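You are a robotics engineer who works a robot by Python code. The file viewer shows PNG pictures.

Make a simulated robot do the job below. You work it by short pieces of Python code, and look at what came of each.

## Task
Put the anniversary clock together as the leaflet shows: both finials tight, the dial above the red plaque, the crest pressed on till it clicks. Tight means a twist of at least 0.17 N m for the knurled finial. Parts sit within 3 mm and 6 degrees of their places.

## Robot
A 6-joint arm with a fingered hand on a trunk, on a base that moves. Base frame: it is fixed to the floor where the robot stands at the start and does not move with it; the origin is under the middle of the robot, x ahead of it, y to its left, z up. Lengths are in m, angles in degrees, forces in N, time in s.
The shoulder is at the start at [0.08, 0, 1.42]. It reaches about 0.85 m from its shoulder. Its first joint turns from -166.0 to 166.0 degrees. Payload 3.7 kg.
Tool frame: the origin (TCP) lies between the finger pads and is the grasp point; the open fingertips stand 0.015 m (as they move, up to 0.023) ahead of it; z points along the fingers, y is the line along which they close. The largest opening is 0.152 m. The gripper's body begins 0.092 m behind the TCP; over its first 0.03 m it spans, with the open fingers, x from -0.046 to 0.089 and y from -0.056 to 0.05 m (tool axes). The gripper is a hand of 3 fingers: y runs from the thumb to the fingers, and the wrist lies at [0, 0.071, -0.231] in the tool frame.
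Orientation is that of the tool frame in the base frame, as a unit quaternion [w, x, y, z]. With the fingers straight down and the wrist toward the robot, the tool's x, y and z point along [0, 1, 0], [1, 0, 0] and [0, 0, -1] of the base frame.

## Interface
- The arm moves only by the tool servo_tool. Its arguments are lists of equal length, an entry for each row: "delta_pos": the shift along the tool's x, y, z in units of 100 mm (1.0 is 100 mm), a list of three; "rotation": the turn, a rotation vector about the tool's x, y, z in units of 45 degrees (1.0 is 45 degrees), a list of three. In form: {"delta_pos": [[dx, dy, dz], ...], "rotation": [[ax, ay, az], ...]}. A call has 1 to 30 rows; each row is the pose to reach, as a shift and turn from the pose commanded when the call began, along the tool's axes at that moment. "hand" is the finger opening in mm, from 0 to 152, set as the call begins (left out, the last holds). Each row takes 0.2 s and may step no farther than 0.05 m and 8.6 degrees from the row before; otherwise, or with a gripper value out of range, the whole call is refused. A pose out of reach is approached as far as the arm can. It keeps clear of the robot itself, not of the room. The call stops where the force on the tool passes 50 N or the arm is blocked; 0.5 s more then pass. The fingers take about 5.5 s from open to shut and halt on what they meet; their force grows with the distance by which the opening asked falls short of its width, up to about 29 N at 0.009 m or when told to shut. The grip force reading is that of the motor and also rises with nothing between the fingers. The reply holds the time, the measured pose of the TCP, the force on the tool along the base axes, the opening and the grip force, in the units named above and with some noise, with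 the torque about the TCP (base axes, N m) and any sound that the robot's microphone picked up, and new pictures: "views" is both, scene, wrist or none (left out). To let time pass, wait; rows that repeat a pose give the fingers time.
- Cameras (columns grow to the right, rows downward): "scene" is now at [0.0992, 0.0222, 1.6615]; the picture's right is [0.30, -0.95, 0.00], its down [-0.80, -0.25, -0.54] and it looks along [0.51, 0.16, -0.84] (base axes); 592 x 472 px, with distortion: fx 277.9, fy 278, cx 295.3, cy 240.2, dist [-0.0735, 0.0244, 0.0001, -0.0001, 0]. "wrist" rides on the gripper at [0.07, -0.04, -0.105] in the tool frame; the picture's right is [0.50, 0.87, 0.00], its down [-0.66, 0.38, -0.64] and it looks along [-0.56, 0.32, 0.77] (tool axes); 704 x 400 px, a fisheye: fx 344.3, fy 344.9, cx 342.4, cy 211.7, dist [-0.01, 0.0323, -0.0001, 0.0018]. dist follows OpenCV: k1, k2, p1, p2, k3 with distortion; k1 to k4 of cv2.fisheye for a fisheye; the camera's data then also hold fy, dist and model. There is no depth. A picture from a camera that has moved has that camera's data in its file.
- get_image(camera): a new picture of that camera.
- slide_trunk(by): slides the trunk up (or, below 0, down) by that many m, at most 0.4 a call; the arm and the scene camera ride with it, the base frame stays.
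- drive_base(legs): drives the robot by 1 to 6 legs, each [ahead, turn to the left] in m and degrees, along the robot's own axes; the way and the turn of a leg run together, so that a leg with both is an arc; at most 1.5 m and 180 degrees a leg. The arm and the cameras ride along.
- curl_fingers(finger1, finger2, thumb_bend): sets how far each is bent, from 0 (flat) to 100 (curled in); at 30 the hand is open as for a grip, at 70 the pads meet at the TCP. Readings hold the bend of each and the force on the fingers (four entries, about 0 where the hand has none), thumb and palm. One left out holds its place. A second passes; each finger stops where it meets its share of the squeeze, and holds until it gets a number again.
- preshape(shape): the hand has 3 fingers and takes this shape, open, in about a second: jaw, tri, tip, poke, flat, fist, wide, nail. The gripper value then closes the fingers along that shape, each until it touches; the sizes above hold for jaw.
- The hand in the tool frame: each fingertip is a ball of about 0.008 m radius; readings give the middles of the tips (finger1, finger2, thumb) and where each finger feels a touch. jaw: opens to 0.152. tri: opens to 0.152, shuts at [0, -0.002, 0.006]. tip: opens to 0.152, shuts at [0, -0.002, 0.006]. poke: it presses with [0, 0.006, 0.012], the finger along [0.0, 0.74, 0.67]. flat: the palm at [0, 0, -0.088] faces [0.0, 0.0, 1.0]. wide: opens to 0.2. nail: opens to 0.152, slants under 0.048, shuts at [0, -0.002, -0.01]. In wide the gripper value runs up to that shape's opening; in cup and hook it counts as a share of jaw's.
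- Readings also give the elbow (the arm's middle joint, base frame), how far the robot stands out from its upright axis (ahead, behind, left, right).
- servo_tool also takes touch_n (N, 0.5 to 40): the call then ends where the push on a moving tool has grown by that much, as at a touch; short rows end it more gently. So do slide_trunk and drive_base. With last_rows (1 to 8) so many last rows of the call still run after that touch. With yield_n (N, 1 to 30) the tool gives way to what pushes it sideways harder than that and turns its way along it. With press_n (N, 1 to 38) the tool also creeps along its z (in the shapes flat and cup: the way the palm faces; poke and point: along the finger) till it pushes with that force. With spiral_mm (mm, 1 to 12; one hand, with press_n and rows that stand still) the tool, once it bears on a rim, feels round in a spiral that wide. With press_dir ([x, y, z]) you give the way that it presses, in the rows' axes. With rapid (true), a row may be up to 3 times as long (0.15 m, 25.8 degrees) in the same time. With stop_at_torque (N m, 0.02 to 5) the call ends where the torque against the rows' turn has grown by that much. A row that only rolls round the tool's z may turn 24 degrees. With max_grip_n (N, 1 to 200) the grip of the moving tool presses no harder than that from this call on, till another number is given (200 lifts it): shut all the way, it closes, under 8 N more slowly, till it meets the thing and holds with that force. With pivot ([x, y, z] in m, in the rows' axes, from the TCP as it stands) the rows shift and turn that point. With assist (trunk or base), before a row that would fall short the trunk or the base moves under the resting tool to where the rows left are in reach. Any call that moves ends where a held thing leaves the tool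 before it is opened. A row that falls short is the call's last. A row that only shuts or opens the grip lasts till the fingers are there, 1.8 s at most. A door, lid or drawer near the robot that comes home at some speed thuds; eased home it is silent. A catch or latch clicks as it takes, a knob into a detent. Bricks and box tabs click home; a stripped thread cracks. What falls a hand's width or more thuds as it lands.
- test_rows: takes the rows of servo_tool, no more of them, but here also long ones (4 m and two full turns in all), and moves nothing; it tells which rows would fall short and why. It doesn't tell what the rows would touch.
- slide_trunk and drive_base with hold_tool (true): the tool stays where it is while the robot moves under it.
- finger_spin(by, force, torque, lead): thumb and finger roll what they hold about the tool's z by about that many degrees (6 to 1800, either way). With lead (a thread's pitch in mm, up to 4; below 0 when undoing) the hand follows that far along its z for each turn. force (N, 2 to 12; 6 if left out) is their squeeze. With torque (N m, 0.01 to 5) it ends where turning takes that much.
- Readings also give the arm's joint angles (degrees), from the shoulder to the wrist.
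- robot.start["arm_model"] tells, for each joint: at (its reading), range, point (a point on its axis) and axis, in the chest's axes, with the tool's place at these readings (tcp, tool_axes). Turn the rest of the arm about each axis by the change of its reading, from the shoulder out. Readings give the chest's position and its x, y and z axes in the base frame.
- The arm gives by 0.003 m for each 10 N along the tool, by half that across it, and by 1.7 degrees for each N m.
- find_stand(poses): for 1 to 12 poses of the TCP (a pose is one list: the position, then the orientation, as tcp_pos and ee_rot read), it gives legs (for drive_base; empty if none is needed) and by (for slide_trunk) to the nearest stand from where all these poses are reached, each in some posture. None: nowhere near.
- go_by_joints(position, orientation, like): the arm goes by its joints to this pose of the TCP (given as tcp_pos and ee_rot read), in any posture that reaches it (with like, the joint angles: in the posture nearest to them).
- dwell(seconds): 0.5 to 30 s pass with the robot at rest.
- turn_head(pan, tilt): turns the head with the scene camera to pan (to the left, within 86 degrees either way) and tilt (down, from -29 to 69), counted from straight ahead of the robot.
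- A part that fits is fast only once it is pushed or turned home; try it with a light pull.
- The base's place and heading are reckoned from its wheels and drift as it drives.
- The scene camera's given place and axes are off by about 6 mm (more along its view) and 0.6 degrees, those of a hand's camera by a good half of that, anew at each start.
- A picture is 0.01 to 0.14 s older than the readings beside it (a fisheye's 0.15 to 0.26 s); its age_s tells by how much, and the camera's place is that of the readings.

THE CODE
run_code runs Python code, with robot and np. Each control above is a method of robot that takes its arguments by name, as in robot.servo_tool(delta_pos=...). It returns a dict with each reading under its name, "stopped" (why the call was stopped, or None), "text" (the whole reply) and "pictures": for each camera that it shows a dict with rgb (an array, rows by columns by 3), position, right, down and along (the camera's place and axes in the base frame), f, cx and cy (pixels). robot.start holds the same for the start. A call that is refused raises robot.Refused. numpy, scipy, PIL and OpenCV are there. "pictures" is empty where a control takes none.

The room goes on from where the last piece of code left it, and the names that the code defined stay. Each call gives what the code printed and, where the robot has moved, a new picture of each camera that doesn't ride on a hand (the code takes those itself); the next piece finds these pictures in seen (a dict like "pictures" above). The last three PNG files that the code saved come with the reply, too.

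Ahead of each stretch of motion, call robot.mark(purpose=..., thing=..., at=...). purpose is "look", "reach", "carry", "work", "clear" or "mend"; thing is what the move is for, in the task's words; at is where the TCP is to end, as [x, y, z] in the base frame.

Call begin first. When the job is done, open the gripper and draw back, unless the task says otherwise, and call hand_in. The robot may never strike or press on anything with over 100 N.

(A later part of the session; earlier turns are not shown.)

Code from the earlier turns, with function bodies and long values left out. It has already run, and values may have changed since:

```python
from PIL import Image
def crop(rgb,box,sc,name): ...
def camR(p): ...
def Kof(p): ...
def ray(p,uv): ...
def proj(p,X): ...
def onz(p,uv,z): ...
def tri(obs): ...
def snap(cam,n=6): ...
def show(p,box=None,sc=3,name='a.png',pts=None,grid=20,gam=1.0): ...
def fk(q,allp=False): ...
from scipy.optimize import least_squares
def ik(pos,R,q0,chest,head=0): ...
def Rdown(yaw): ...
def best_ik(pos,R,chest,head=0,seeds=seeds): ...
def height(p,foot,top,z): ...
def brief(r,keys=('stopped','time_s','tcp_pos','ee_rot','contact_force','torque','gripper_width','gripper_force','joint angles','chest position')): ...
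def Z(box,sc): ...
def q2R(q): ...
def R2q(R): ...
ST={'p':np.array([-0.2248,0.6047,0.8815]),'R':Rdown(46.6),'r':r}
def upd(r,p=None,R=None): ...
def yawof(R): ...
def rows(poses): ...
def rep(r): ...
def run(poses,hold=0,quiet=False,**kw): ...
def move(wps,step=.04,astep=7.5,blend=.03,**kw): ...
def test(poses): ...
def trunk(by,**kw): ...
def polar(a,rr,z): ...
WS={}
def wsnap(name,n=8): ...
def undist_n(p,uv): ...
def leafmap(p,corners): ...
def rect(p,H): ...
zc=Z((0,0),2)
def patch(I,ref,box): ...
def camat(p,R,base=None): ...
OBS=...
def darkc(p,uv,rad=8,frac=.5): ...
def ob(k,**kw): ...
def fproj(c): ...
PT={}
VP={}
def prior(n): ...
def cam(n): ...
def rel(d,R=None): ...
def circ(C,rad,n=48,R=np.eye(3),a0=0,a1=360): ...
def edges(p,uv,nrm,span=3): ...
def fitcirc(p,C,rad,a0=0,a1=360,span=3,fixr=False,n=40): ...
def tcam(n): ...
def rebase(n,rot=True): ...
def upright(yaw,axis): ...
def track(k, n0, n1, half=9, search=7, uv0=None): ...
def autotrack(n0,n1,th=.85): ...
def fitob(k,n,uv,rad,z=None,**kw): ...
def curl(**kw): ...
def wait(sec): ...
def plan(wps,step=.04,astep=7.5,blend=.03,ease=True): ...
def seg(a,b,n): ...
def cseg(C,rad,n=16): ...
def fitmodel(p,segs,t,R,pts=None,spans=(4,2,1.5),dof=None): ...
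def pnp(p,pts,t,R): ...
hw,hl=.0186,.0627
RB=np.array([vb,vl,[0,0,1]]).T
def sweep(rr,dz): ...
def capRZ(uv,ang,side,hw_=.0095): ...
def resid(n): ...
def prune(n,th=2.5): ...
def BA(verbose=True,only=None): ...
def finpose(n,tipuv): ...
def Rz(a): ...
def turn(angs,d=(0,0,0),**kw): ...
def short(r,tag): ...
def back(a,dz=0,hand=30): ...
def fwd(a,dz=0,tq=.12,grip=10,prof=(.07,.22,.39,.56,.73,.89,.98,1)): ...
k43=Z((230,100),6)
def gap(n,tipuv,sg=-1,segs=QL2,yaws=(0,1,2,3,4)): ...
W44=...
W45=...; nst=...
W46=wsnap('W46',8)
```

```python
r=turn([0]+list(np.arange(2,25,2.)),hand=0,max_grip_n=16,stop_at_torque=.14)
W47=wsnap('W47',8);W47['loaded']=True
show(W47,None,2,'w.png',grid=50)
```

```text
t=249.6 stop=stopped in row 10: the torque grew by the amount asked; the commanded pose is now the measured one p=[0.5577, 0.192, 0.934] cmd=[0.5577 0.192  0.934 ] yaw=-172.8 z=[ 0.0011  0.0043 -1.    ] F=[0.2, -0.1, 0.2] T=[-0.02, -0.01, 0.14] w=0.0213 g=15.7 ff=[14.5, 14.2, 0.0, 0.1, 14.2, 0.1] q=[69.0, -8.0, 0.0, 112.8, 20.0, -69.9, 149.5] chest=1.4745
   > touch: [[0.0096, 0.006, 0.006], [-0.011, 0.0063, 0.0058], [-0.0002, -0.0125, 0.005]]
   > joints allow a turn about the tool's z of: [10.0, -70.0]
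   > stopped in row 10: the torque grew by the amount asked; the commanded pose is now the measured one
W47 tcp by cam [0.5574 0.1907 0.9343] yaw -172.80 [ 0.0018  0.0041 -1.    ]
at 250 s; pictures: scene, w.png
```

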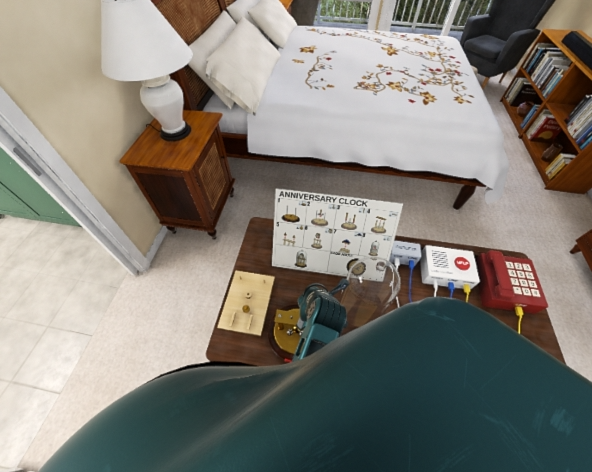

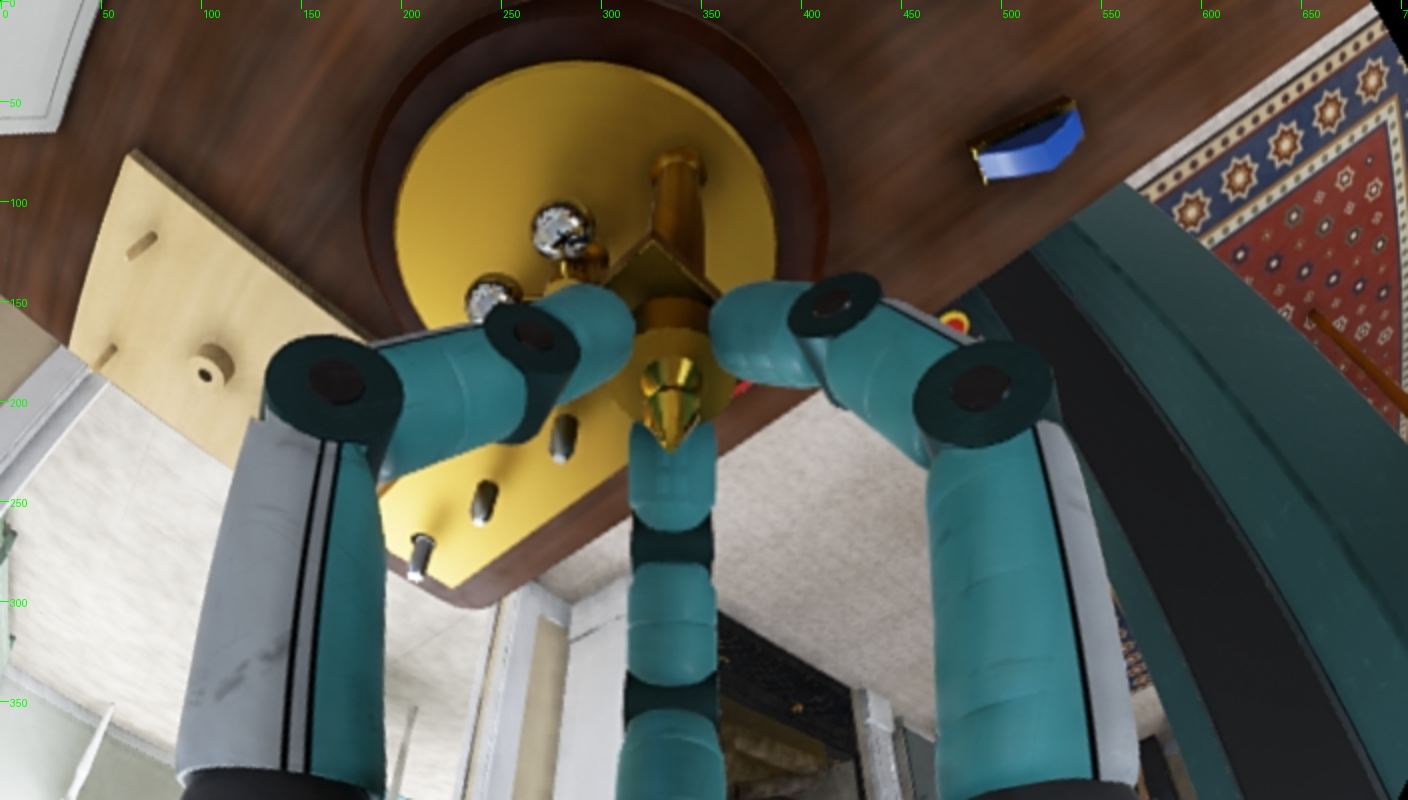

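```python
r=turn([1.5,3,4],stop_at_torque=.22)
```

```text
t=250.7 stop=None p=[0.5579, 0.192, 0.9341] cmd=[0.5577 0.192  0.934 ] yaw=-176.6 z=[-0.0002  0.0057 -1.    ] F=[-2.2, -1.2, -1.3] T=[0.01, 0.02, 0.28] w=0.0208 g=16.4 ff=[15.2, 14.8, 0.0, 0.0, 13.3, 0.0] q=[67.9, -8.3, 0.0, 113.2, 17.0, -68.6, 154.4] chest=1.4744
   > touch: [[0.0101, 0.0064, 0.006], [-0.0112, 0.0057, 0.0056], [-0.0003, -0.0118, 0.0053]]
   > joints allow a turn about the tool's z of: [10.0, -80.0]
at 251 s; pictures: scene
```

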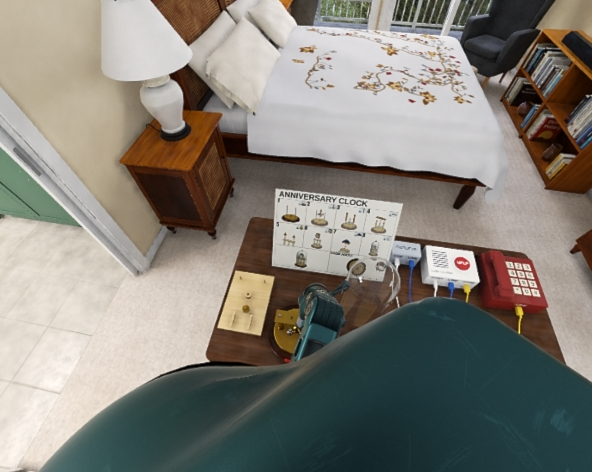

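```python
robot.mark(purpose='clear',thing='first finial',at=[0.5575,0.191,0.975])
ST['p']=np.array([0.5574,0.1907,0.9338]);ST['R']=q2R(ST['r']['ee_rot'])
r=run([rel([0,0,0])],hand=38)
r=move([rel([0,0,.042])],step=.022)
W48=wsnap('W48',10);W48['loaded']=True
robot.mark(purpose='reach',thing='second finial',at=[0.6425,0.4128,0.8045])
R=Rdown(-128);g=np.r_[PT['finN'][:2],0.845]
r=move([([0.60,0.27,0.98],Rdown(-162)),(g+[0,-.01,.085],Rdown(-134)),(g,R)],step=.04,blend=.03,hand=40)
W49=wsnap('W49',10);W49['loaded']=True
show(W48,None,2,'w.png',grid=50)
show(W49,None,2,'a.png',grid=50,pts=proj(cam('W49'),circ(PT['finN'],.0124)))
```

```text
t=251.9 stop=None p=[0.5583, 0.1918, 0.9354] cmd=[0.5574 0.1907 0.9338] yaw=-177.1 z=[ 0.0028  0.0029 -1.    ] F=[-0.2, -0.5, 0.6] T=[0.0, 0.01, 0.01] w=0.0394 g=0.1 ff=[0.1, 0.0, 0.1, 0.0, 0.0, 0.0] q=[67.8, -8.3, 0.0, 113.3, 16.7, -68.4, 154.9] chest=1.4745
   > mean force: [-0.94, -0.24, -0.36]
   > joints allow a turn about the tool's z of: [10.0, -80.0]
t=253.1 stop=None p=[0.5564, 0.191, 0.976] cmd=[0.5574 0.1907 0.9758] yaw=-177.1 z=[ 0.0028  0.0029 -1.    ] F=[-0.5, -0.1, -0.2] T=[0.02, 0.01, 0.01] w=0.0394 g=0.1 ff=[0.0, 0.0, 0.1, 0.0, 0.0, 0.0] q=[68.0, -7.1, 0.0, 121.4, 16.0, -77.4, 157.5] chest=1.4745
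   > joints allow a turn about the tool's z of: [10.0, -70.0]
W48 tcp by cam [0.5561 0.1908 0.9761] yaw -177.06 [ 0.001   0.0049 -1.    ]
t=255.5 stop=None p=[0.646, 0.413, 0.8452] cmd=[0.6427 0.4127 0.845 ] yaw=-128.5 z=[-0.0013 -0.0038 -1.    ] F=[0.8, -0.3, 0.3] T=[-0.02, -0.02, 0.03] w=0.0404 g=0.1 ff=[0.0, 0.1, 0.0, 0.1, 0.0, 0.0] q=[33.3, 11.0, 0.0, 71.1, 29.8, -52.8, 129.7] chest=1.4745
   > joints allow a turn about the tool's z of: [20.0, -90.0]
W49 tcp by cam [0.6448 0.4113 0.8449] yaw -128.42 [-0.001  -0.0038 -1.    ]
at 256 s; pictures: scene, w.png, a.png
```

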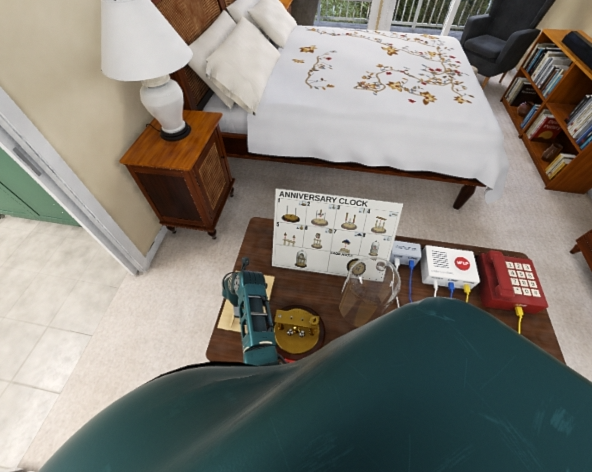

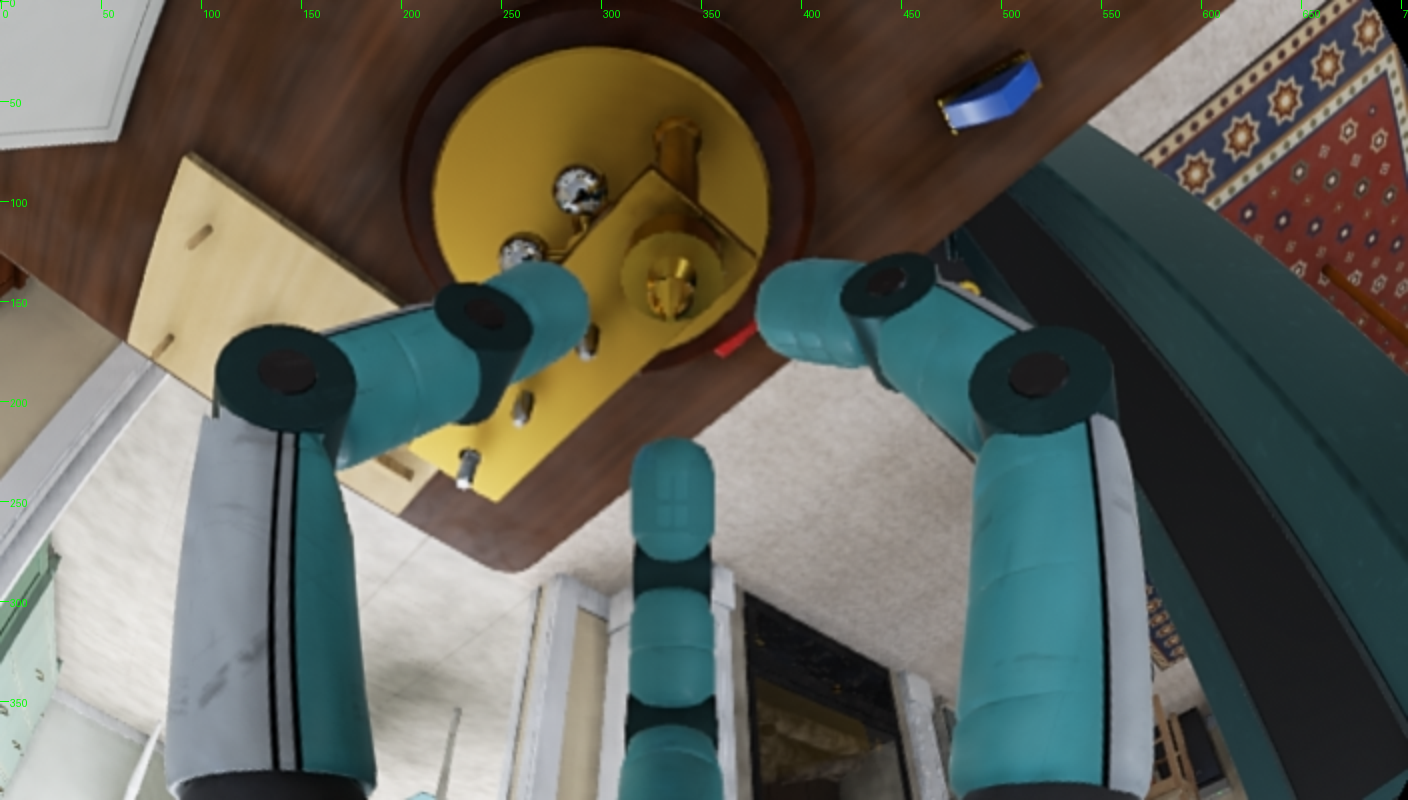

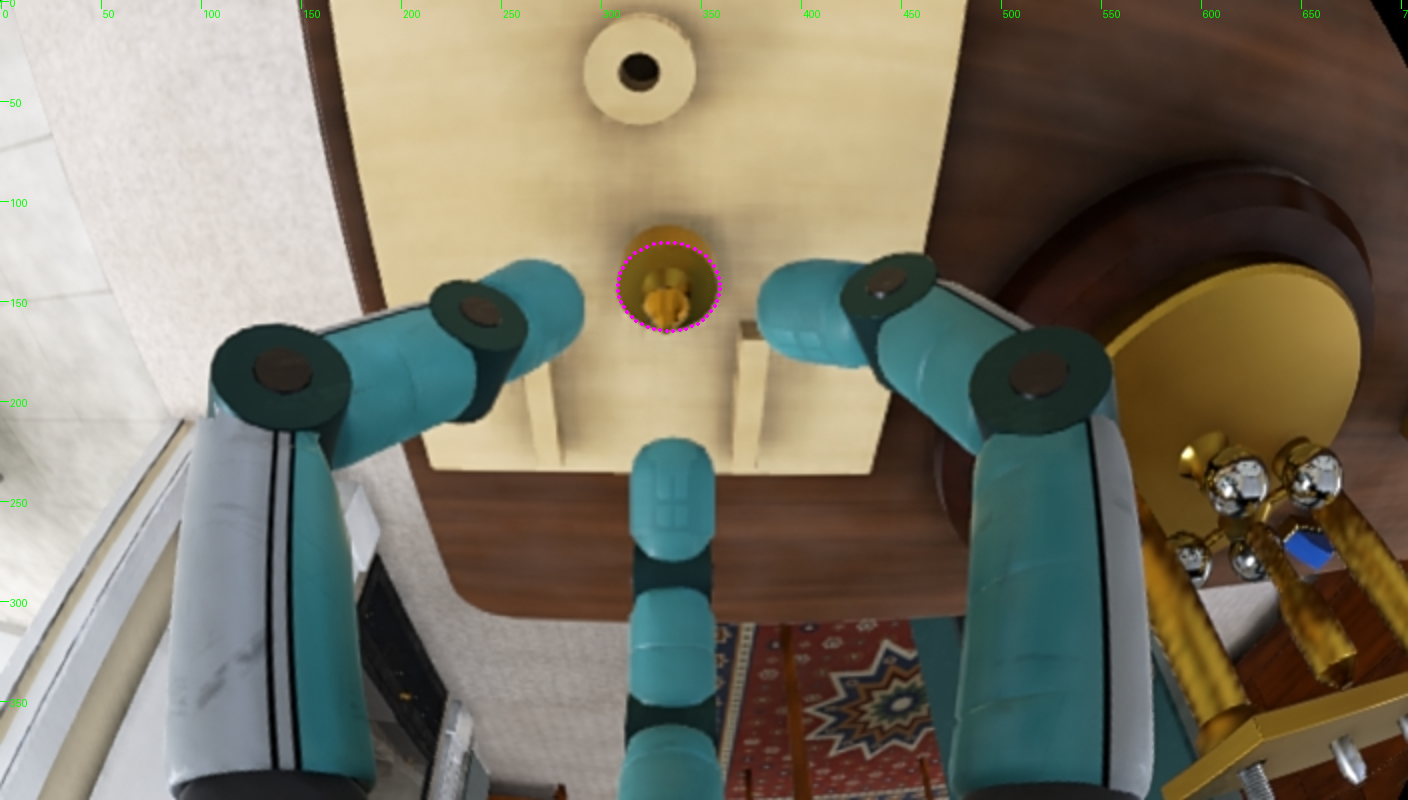

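```python
fitob('finN','W49',proj(cam('W49'),PT['finN']),.0123);ob('boss',W49=darkc(W49,zc(639,72),16));ob('tray1',W49=zc(431,470));ob('tray2',W49=zc(871,474))
BA(only=['W49','finN']);resid('W49')
rebase('W49')
g=np.r_[PT['finN'][:2],0.8047]-R@np.array([.0003,.0005,0])
r=move([(g+[0,0,.028],R),(g,R)],step=.015,blend=.005)
r=run([rel([0,0,0])],hold=2,hand=0,max_grip_n=10)
W50=wsnap('W50',10);W50['loaded']=True
show(W50,None,2,'w.png',grid=50)
show(W50,(270,120,400,250),8,'a.png',gam=.8)
```

```text
finN W49 [0.6426 0.4131 0.8016] 0.01222 0.1 [333.2 143.9]
HE [ 0.19  2.77  1.05 -0.31  0.14 -0.18] sd [0.61 0.42 0.49 0.08 0.08 0.08] rms 0.35
W49 [0.6451 0.411  0.8452] -cmd(mm) [ 2.5 -1.8  0.2] [ 0.29 -0.27  0.26 -0.04  0.03 -0.3 ]
finN [0.6427 0.4128 0.8015] maxres 0.8
finN [0.1 0.1]; tray1 [-0.2 -0.3]; tray2 [-0.5  0.6]; boss [ 0.3 -0.3]; 
t=256.8 stop=None p=[0.6436, 0.4159, 0.8049] cmd=[0.6427 0.4134 0.8047] yaw=-127.9 z=[-0.0006  0.0044 -1.    ] F=[0.5, 0.2, -0.1] T=[0.03, 0.03, 0.0] w=0.0404 g=0.0 ff=[0.1, 0.0, 0.0, 0.1, 0.0, 0.0] q=[33.2, 13.8, 0.0, 57.7, 35.6, -44.0, 121.6] chest=1.4745
   > joints allow a turn about the tool's z of: [20.0, -60.0]
t=258.6 stop=None p=[0.6433, 0.4159, 0.8048] cmd=[0.6427 0.4134 0.8047] yaw=-127.9 z=[-0.0025  0.0051 -1.    ] F=[0.3, -0.6, -0.2] T=[-0.01, 0.02, 0.01] w=0.0225 g=10.0 ff=[8.9, 8.8, 0.0, 0.1, 7.5, 0.1] q=[33.2, 13.7, 0.0, 57.8, 35.6, -44.0, 121.6] chest=1.4745
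   > mean force: [0.05, -0.01, 0.08]
   > touch: [[0.0111, 0.0073, 0.0066], [-0.0111, 0.0066, 0.0047], [0.0005, -0.0099, 0.0049]]
   > joints allow a turn about the tool's z of: [20.0, -60.0]
W50 tcp by cam [0.6429 0.4145 0.8063] yaw -128.05 [ 0.0004  0.0062 -1.    ]
at 259 s; pictures: scene, w.png, a.png
```

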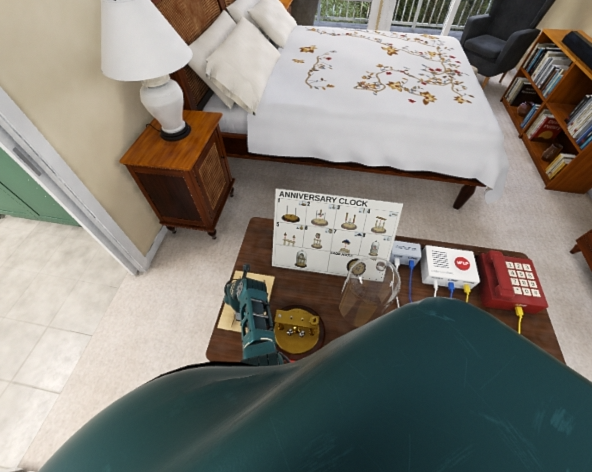

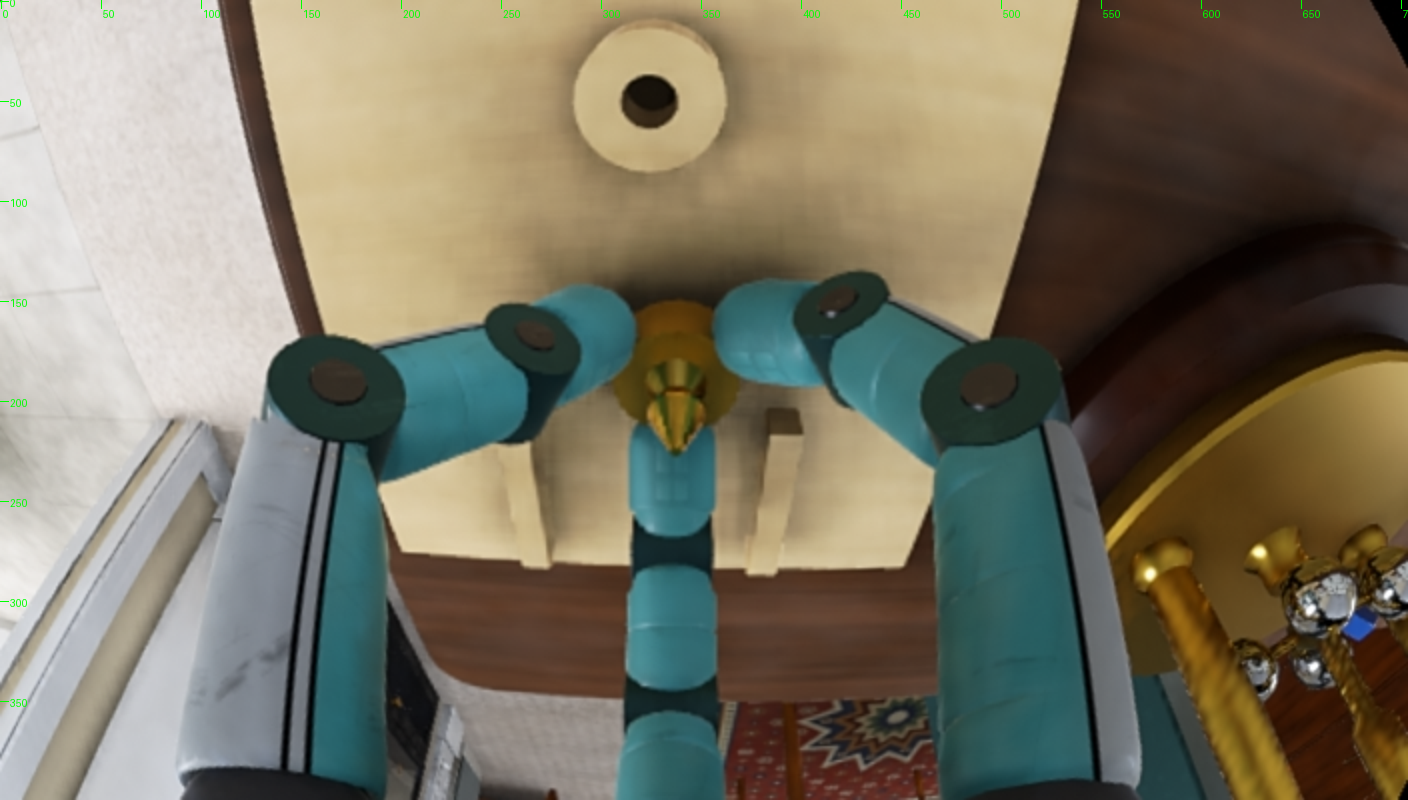

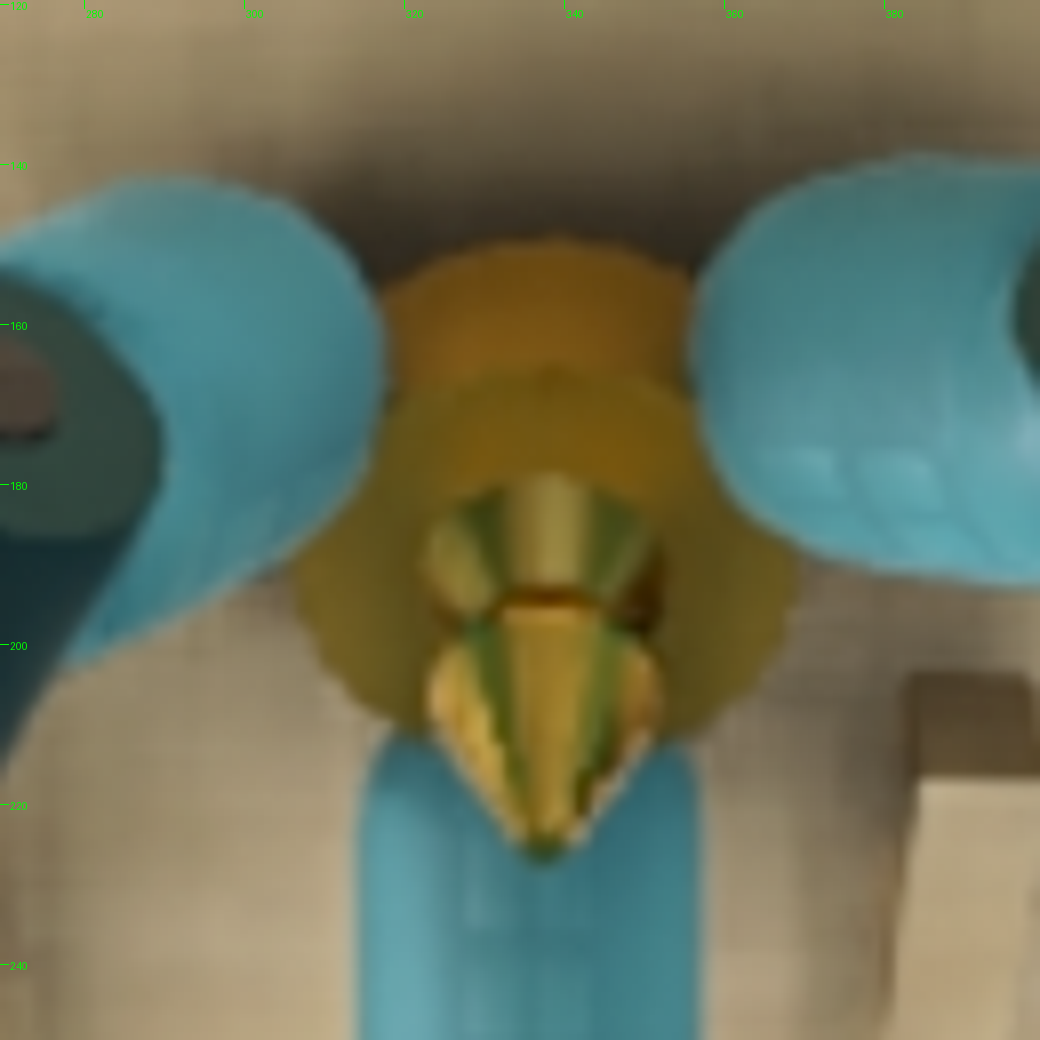

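```python
HD=46.6;u_=np.array([np.cos(np.radians(HD)),np.sin(np.radians(HD)),0])
def yrange(pos,ch,y0,y1):
    ok=[];q=np.array([30,30,0,80,30,-80,140.])
    for yaw in range(y0,y1,5):
        q1,e=ik(pos,Rdown(yaw),q,ch,HD)
        if e<5e-4 and q1[5]>-112 and q1[3]>20 and q1[6]<165: ok.append(yaw);q=q1
    return (min(ok),max(ok)) if ok else None
for dd in(0,.13,.15,.17,.19):
    ch=np.array([.2025,.219,1.4745])-dd*u_
    print(dd,'hover',yrange([.5744,.2888,.95],ch,-160,-20),'rod',yrange([.5744,.2888,.935],ch,-160,-20),'mov',yrange([.536,.034,.85],ch,-150,-80),'place',yrange([.566,.24,1.01],ch,-160,-80),'crest',yrange([.45,.09,.797],ch,-190,-100),'cplace',yrange([.566,.24,1.03],ch,-160,-80))
```

```text
0 hover (-160, -90) rod (-160, -85) mov (-150, -85) place (-160, -115) crest (-190, -105) cplace (-160, -120)
0.13 hover (-150, -60) rod (-150, -55) mov (-150, -85) place (-155, -90) crest (-190, -105) cplace (-155, -95)
0.15 hover (-150, -55) rod (-150, -45) mov (-150, -85) place (-155, -85) crest (-185, -105) cplace (-155, -90)
0.17 hover (-150, -45) rod (-150, -25) mov (-150, -85) place (-150, -85) crest (-180, -105) cplace (-150, -85)
0.19 hover (-145, -25) rod (-150, -30) mov (-150, -85) place (-150, -85) crest (-180, -105) cplace (-150, -85)
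at 259 s; pictures: none, as the robot has not moved
```

```python
robot.mark(purpose='carry',thing='second finial onto the left rod',at=[0.574,0.289,0.938])
r=move([rel([0,0,.05]),([0.684,0.408,0.975],Rdown(-92))],step=.035,blend=.025)
r=robot.drive_base(legs=[[-0.16,0]]);Rk=ST['R'];upd(r);rep(r);print(r['robot x, y, heading'])
W51=wsnap('W51',10);W51['loaded']=True
c_=cam('W51')
show(W51,None,2,'w.png',grid=50,pts=proj(c_,np.r_[circ(PT['disc'],.0735,40),[PT[k] for k in('rodL','qBL','qBR','qFL','tray1','tray2','movTBR','movTFL','movBBR','boss')]]))
```

```text
t=260.9 stop=None p=[0.6845, 0.4088, 0.9764] cmd=[0.684 0.408 0.975] yaw=-91.8 z=[ 0.0021  0.004  -1.    ] F=[-0.8, 0.0, -1.2] T=[0.02, 0.02, -0.03] w=0.0225 g=9.4 ff=[9.1, 9.0, 0.0, 0.0, 7.5, 0.1] q=[38.5, 23.2, 0.0, 81.5, 39.7, -94.7, 106.8] chest=1.4745
   > touch: [[0.0109, 0.007, 0.0057], [-0.0115, 0.0066, 0.0056], [0.0014, -0.0109, 0.005]]
   > joints allow a turn about the tool's z of: [60.0, -40.0]
t=262.9 stop=None p=[0.5759, 0.294, 0.9756] cmd=[0.5759 0.294  0.9756] yaw=-91.8 z=[ 0.0021  0.004  -1.    ] F=[-0.5, 0.9, 0.7] T=[0.03, -0.01, 0.02] w=0.0226 g=9.9 ff=[8.9, 8.8, 0.0, 0.0, 7.5, 0.0] q=[38.5, 23.1, 0.0, 81.6, 39.7, -94.7, 106.9] chest=1.4742
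   > touch: [[0.0098, 0.0066, 0.0054], [-0.011, 0.0068, 0.0043], [0.0005, -0.0104, 0.0046]]
[0.0919, 0.1045, 46.7]
W51 tcp by cam [0.5755 0.2933 0.9755] yaw -91.80 [ 0.0027  0.0054 -1.    ]
at 263 s; pictures: scene, w.png
```

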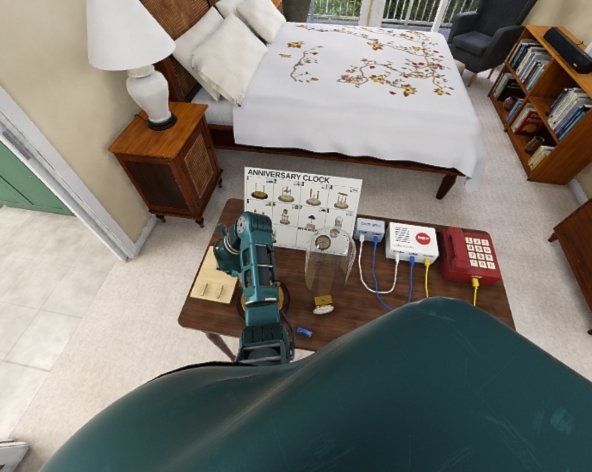

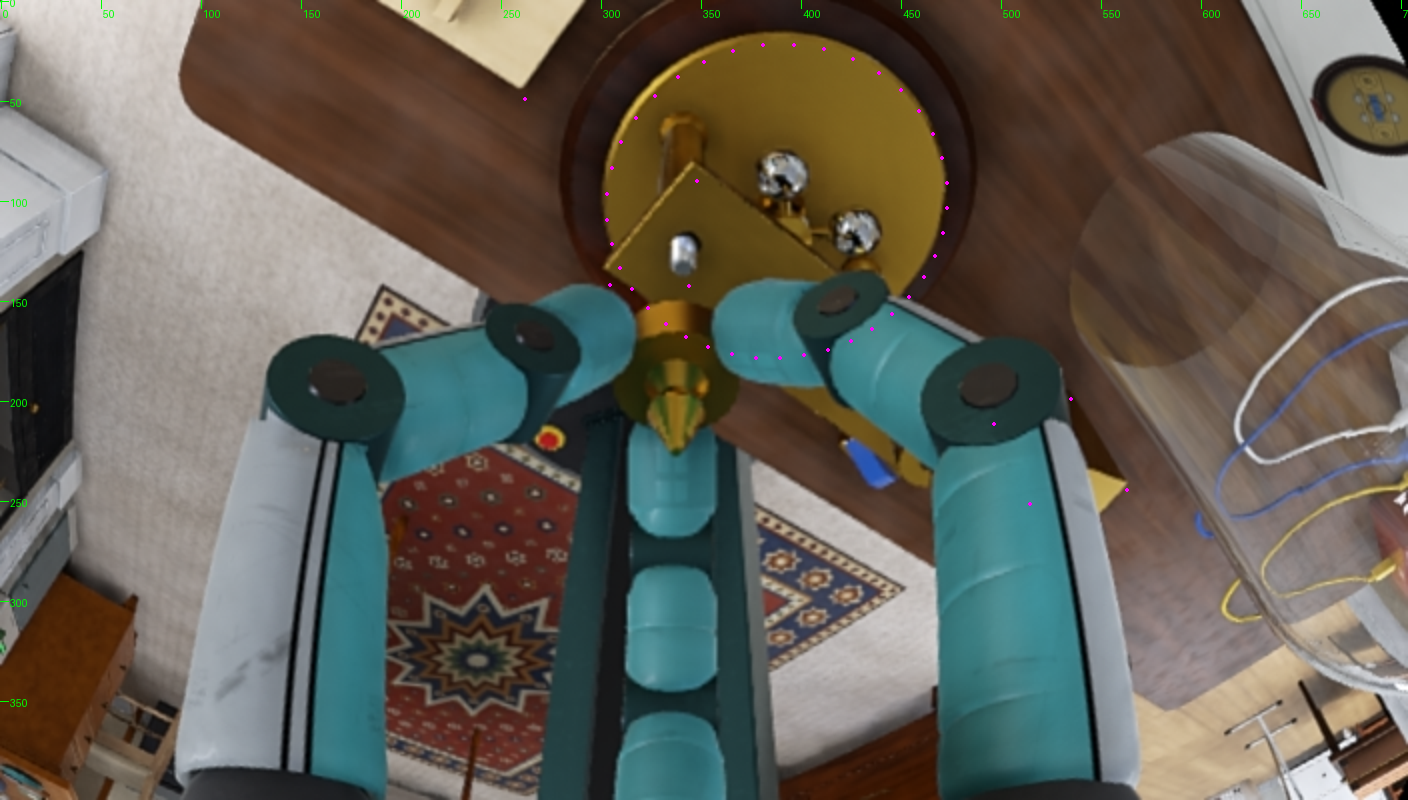

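```python
W51b=snap('wrist',40)
show(W51b,(640,15,704,90),14,'a.png',gam=.8,grid=0)
show(W51b,(245,20,445,160),7,'b.png',gam=.8)
```

```text
at 263 s; pictures: a.png, b.png
```

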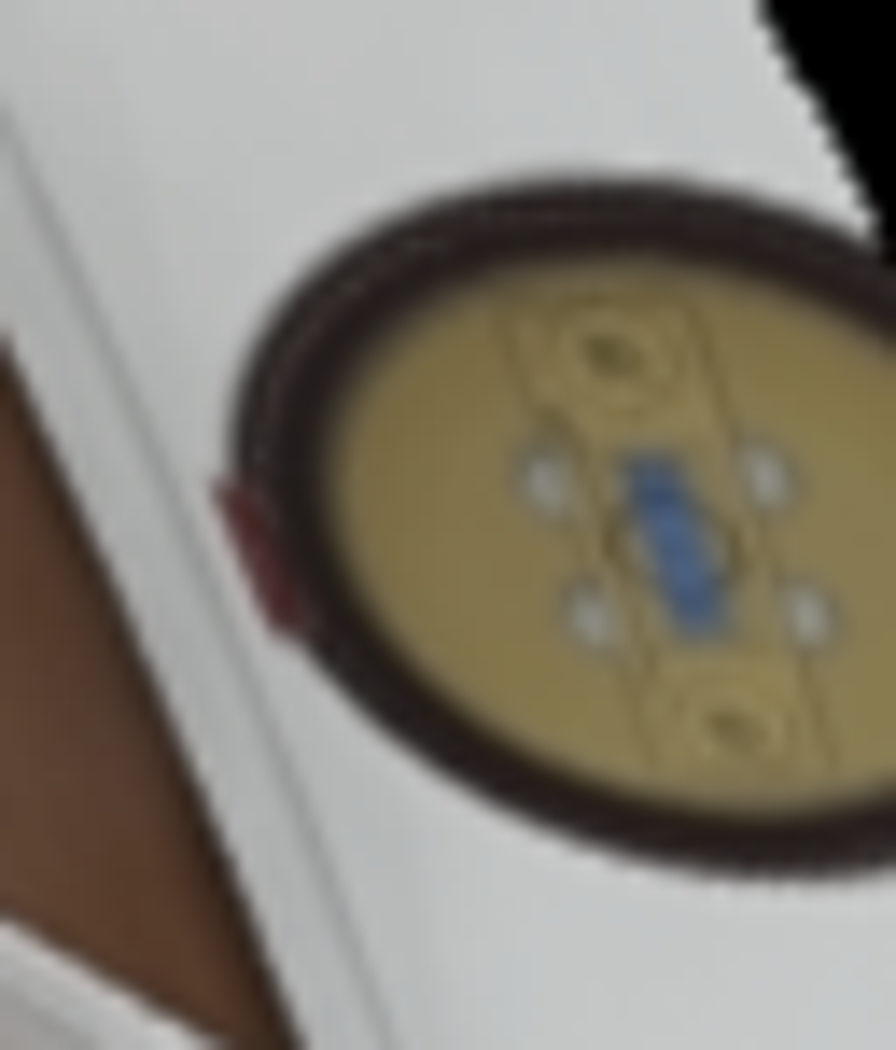

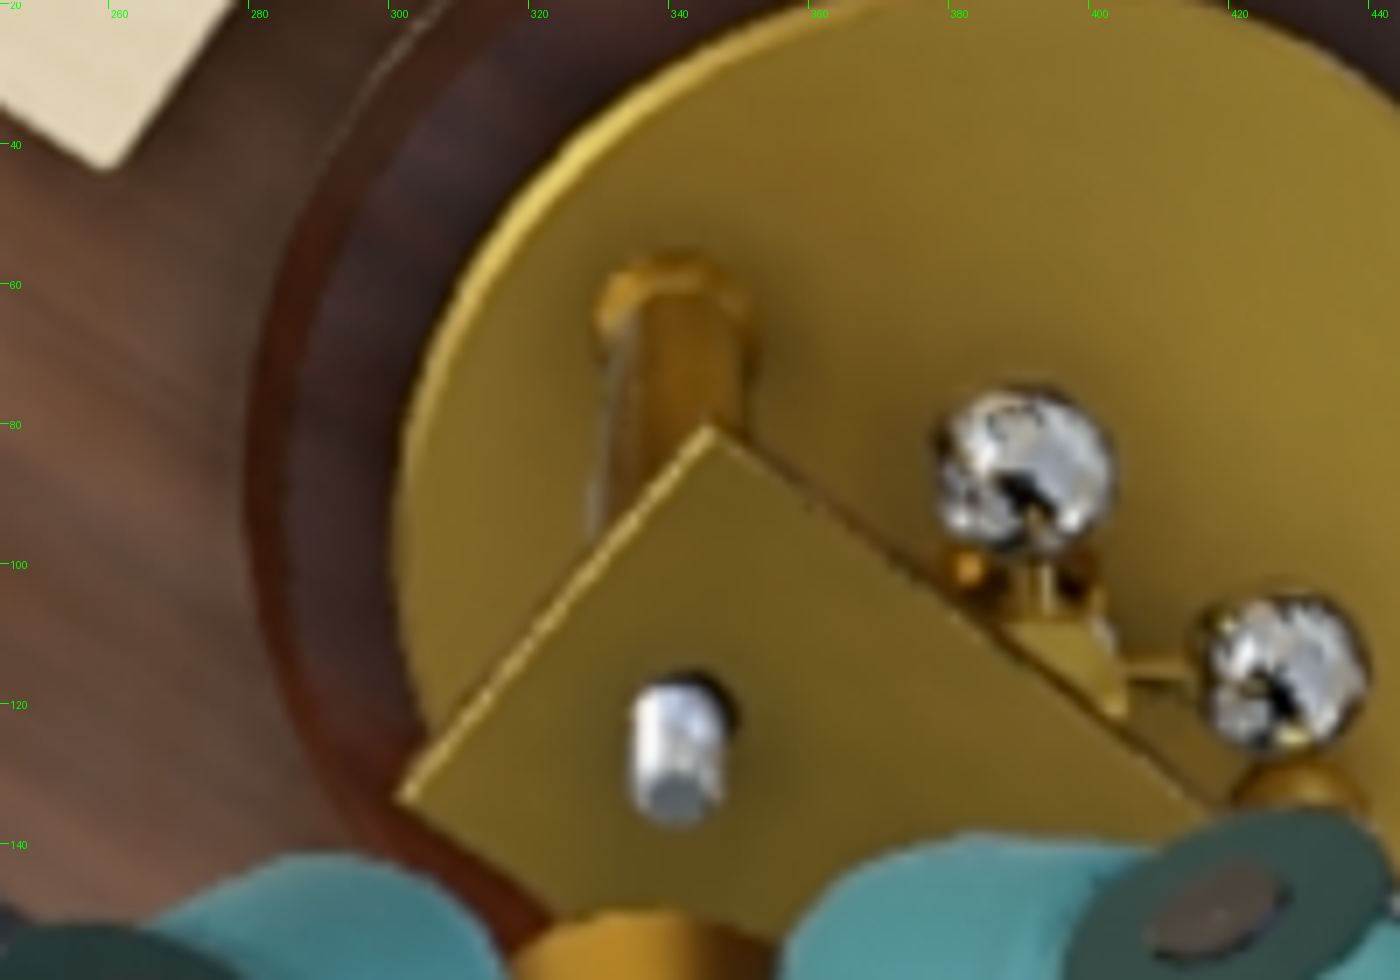

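```python
k51=Z((245,20),7)
def reregister(n,obs):
    c_=cam(n);o=np.r_[c_['position'][:2],0]
    def tf(x,X): return Rz(x[2])@(X-o)+o+np.r_[x[:2]*1e-3,0]
    so=least_squares(lambda x:np.r_[np.concatenate([proj(c_,tf(x,PT[k]))-uv for k,uv in obs.items()]),x[2]/1.],np.zeros(3),loss='soft_l1');x=so.x
    print('shift mm,deg',x.round(2),'res',so.fun.round(1))
    for k in PT: PT[k]=tf(x,PT[k])
    for m,q in WS.items():
        if m==n: continue
        q['tp']=tf(x,q['tp']);q['cmd_p']=tf(x,q['cmd_p']);q['tR']=Rz(x[2])@q['tR'];q['rd']=dict(q['rd']);q['rd']['ee_rot']=R2q(Rz(x[2])@q2R(q['rd']['ee_rot']))
        if m in VP: VP[m]=(tf(x,VP[m][0]),Rz(x[2])@VP[m][1])
    for k,uv in obs.items(): OBS[k][n]=uv
reregister('W51',{'rodL':k51(676,797),'qBL':k51(708,438),'qFL':k51(400,802),'tray2':k51(104,174),'movTBR':zc(1128,483)})
fitob('disc','W51',proj(cam('W51'),PT['disc']),.0737,a0=-60,a1=110)
BA(only=['W51','rodL','rodR','qBL']);resid('W51')
zb=0.0163
B,C,T=finpose('W51',zc(676,451));bot=np.r_[(B+C)[:2]/2,zb]
rebase('W51');R=Rdown(-58)
pl=plan([(PT['rodL']+[0,0,.012]-R@bot,R),(PT['rodL']+[0,0,.003]-R@bot,R)],step=.012,blend=.003);test(pl)
r=run(pl,hold=1)
W52=wsnap('W52',12);W52['loaded']=True
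show(W52,None,2,'w.png',grid=50,pts=proj(cam('W52'),np.r_[circ(PT['disc'],.0735,40),[PT[k] for k in('rodL','qBL','qBR','qFL','tray1','tray2','movTBR','movTFL','movBBR','boss')]]))
```

```text
shift mm,deg [3.41 3.56 0.06] res [ 0.1  0.6 -0.4 -1.2 -0.1  0.3  0.5 -0.1  0.2  0.3  0.1]
disc W51 [0.5696 0.2437 0.8093] 0.07316 0.1 [388.5 101.9]
HE [ 0.14  2.79  1.07 -0.32  0.15 -0.18] sd [0.56 0.38 0.48 0.08 0.08 0.07] rms 0.35
W51 [0.5756 0.2932 0.9757] -cmd(mm) [-0.3 -0.8  0.1] [ 0.09 -0.08  0.19 -0.03 -0.   -0.02]
rodR [0.5613 0.1939 0.9289] maxres 0.6
rodL [0.5779 0.2922 0.929 ] maxres 1.7
qBL [0.5995 0.3013 0.9173] maxres 1.2
tray2 [ 0.2 -0.1]; rodL [-0.1  0.4]; movTBR [-0.1  0. ]; disc [-0.   0.2]; qBL [-0.  -0.8]; qFL [0.1 0.2]; 
bottom [-0.0009  0.0016  0.0145] disc [-0.0003  0.0015  0.0024] tip [ 0.0002  0.0012 -0.0169]
every row is in reach
fingertips at the last pose, as now bent (base frame): [[0.596, 0.295, 0.944], [0.569, 0.278, 0.945], [0.569, 0.309, 0.945]]
t=265.2 stop=None p=[0.5791, 0.2943, 0.9494] cmd=[0.5776 0.2938 0.9483] yaw=-57.8 z=[ 0.  0. -1.] F=[0.3, -0.2, 0.0] T=[-0.01, 0.0, 0.0] w=0.0224 g=10.1 ff=[8.8, 8.7, 0.0, 0.0, 7.2, 0.0] q=[37.7, 31.7, 0.0, 61.0, 38.1, -106.7, 73.7] chest=1.4742
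   > touch: [[0.0098, 0.0075, 0.0064], [-0.011, 0.0059, 0.0047], [0.001, -0.0112, 0.0056]]
   > joints allow a turn about the tool's z of: [90.0, -20.0]
W52 tcp by cam [0.5792 0.2925 0.9494] yaw -57.93 [-0.0001 -0.0006 -1.    ]
at 265 s; pictures: scene, w.png
```

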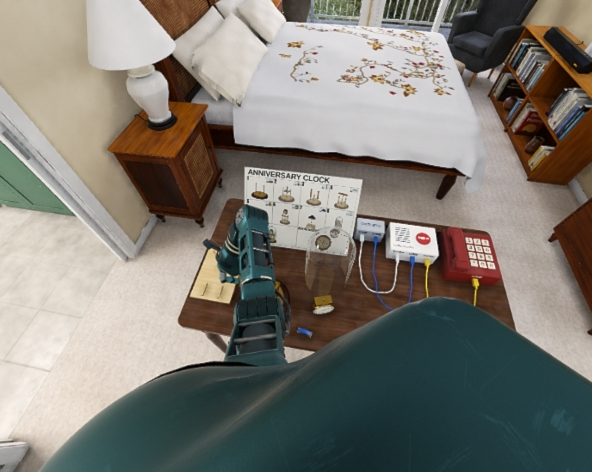

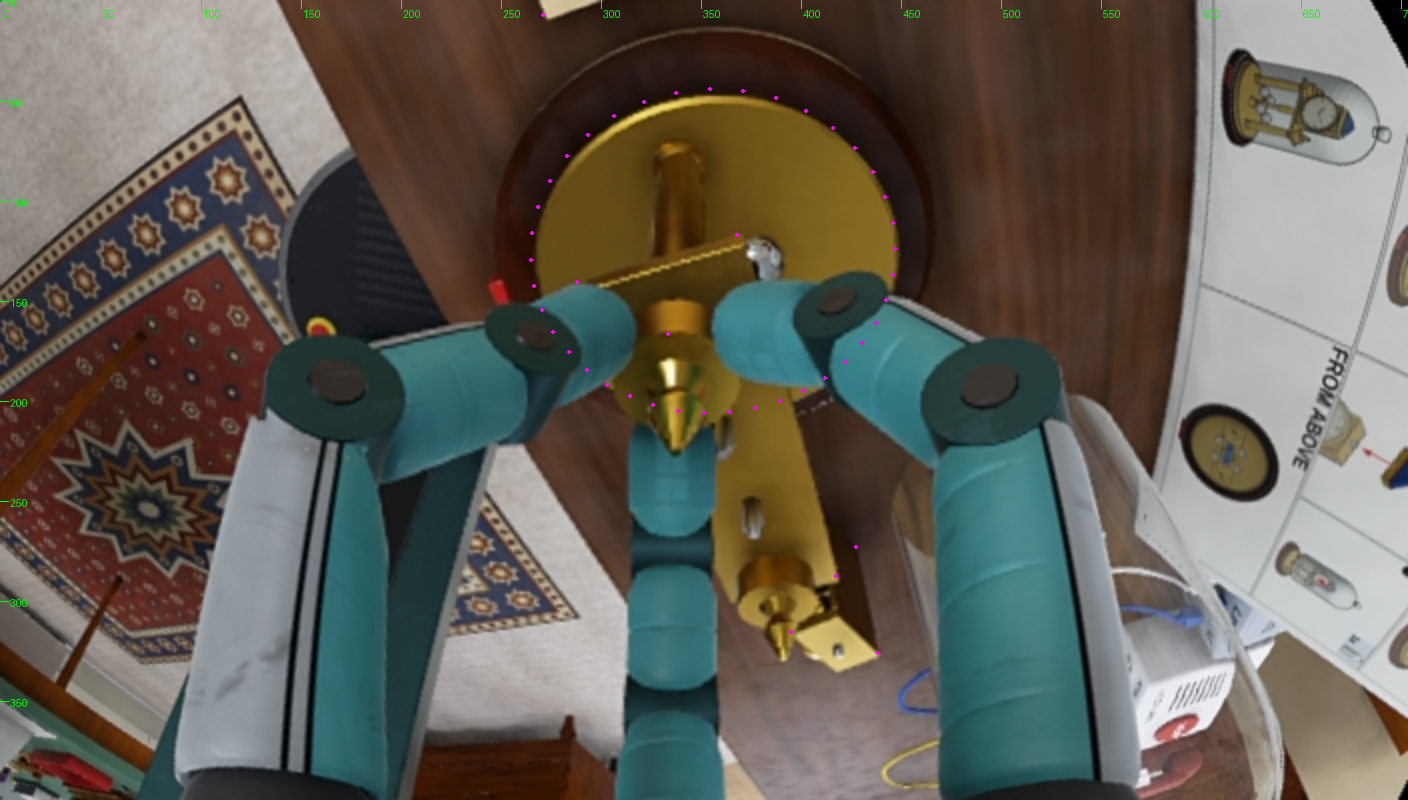

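```python
W52b=snap('wrist',30)
Image.fromarray(W52b['rgb']).crop((600,10,704,100)).resize((1040,900),Image.BICUBIC).rotate(103,Image.BICUBIC,expand=True).save('a.png')
ob('tray2',W52=zc(547,21));ob('qBR',W52=zc(837,582));ob('movTBR',W52=zc(879,655));ob('movTFR',W52=zc(838,672))
fitob('disc','W52',proj(cam('W52'),PT['disc'])+[2,3],.0735,a0=-20,a1=150)
BA(only=['W52','rodL']);resid('W52')
QL3=[seg([-.015,hl,0],[.016,hl,0],14),seg([hw,.055,0],[hw,.0615,0],4),seg([hw,-.06,0],[hw,.015,0],20),seg([.012,-hl,0],[.018,-hl,0],3),seg([-hw,-.04,0],[-hw,-.028,0],4)]
c_=cam('W52')
qt,qR,e,uv=fitmodel(c_,QL3,np.r_[(PT['rodL']+PT['rodR'])[:2]/2+[.0005,-.0005],.9178],RB,dof=[1,1,0,0,0,1],spans=(3,2,1.5));print('plate',qt,e,'holeL',qt+qR@[0,.05,0])
QL4=[seg([-.017,hl,0],[.017,hl,0],14),seg([hw,.02,0],[hw,.0615,0],14),seg([-hw,.052,0],[-hw,.0615,0],5)]
f=fitmodel(cam('W51'),QL4,qt,qR,dof=[1,1,0,0,0,1],spans=(3,2,1.5));print('plate51',f[0],f[2],'holeL',f[0]+f[1]@[0,.05,0])
B,C,T=finpose('W52',zc(676,451));bot=np.r_[(B+C)[:2]/2,zb]
p_,R_=VP['W52'];err=p_+R_@bot-PT['rodL'];print(err*1e3)
show(W52b,(270,100,450,340),4.5,'b.png',pts=uv,gam=.8)
```

```text
disc W52 [0.5698 0.2403 0.8092] 0.07358 0.08 [358.8 137.5]
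HE [ 0.71  2.57  0.88 -0.3   0.14 -0.2 ] sd [0.54 0.37 0.47 0.07 0.08 0.07] rms 0.35
W52 [0.5796 0.2943 0.9491] -cmd(mm) [1.9 0.5 0.8] [ 0.35  1.79 -0.3   0.04  0.07 -0.01]
rodL [0.5784 0.292  0.9291] maxres 1.7
tray2 [-0.1 -0.3]; movTBR [0.1 0.3]; movTFR [-0.4  0.2]; disc [-0.4  0.1]; qBR [ 0.5 -0.6]; 
plate [0.5718 0.242  0.9178] 0.1265261476726876 holeL [0.5804 0.2913 0.9178]
plate51 [0.5716 0.2419 0.9178] 0.1617070052998704 holeL [0.5799 0.2912 0.9178]
bottom [-0.0002  0.0016  0.0145] disc [0.     0.0011 0.0024] tip [ 0.0006  0.0011 -0.0169]
[1.7211 1.1793 3.6959]
at 265 s; pictures: a.png, b.png
```

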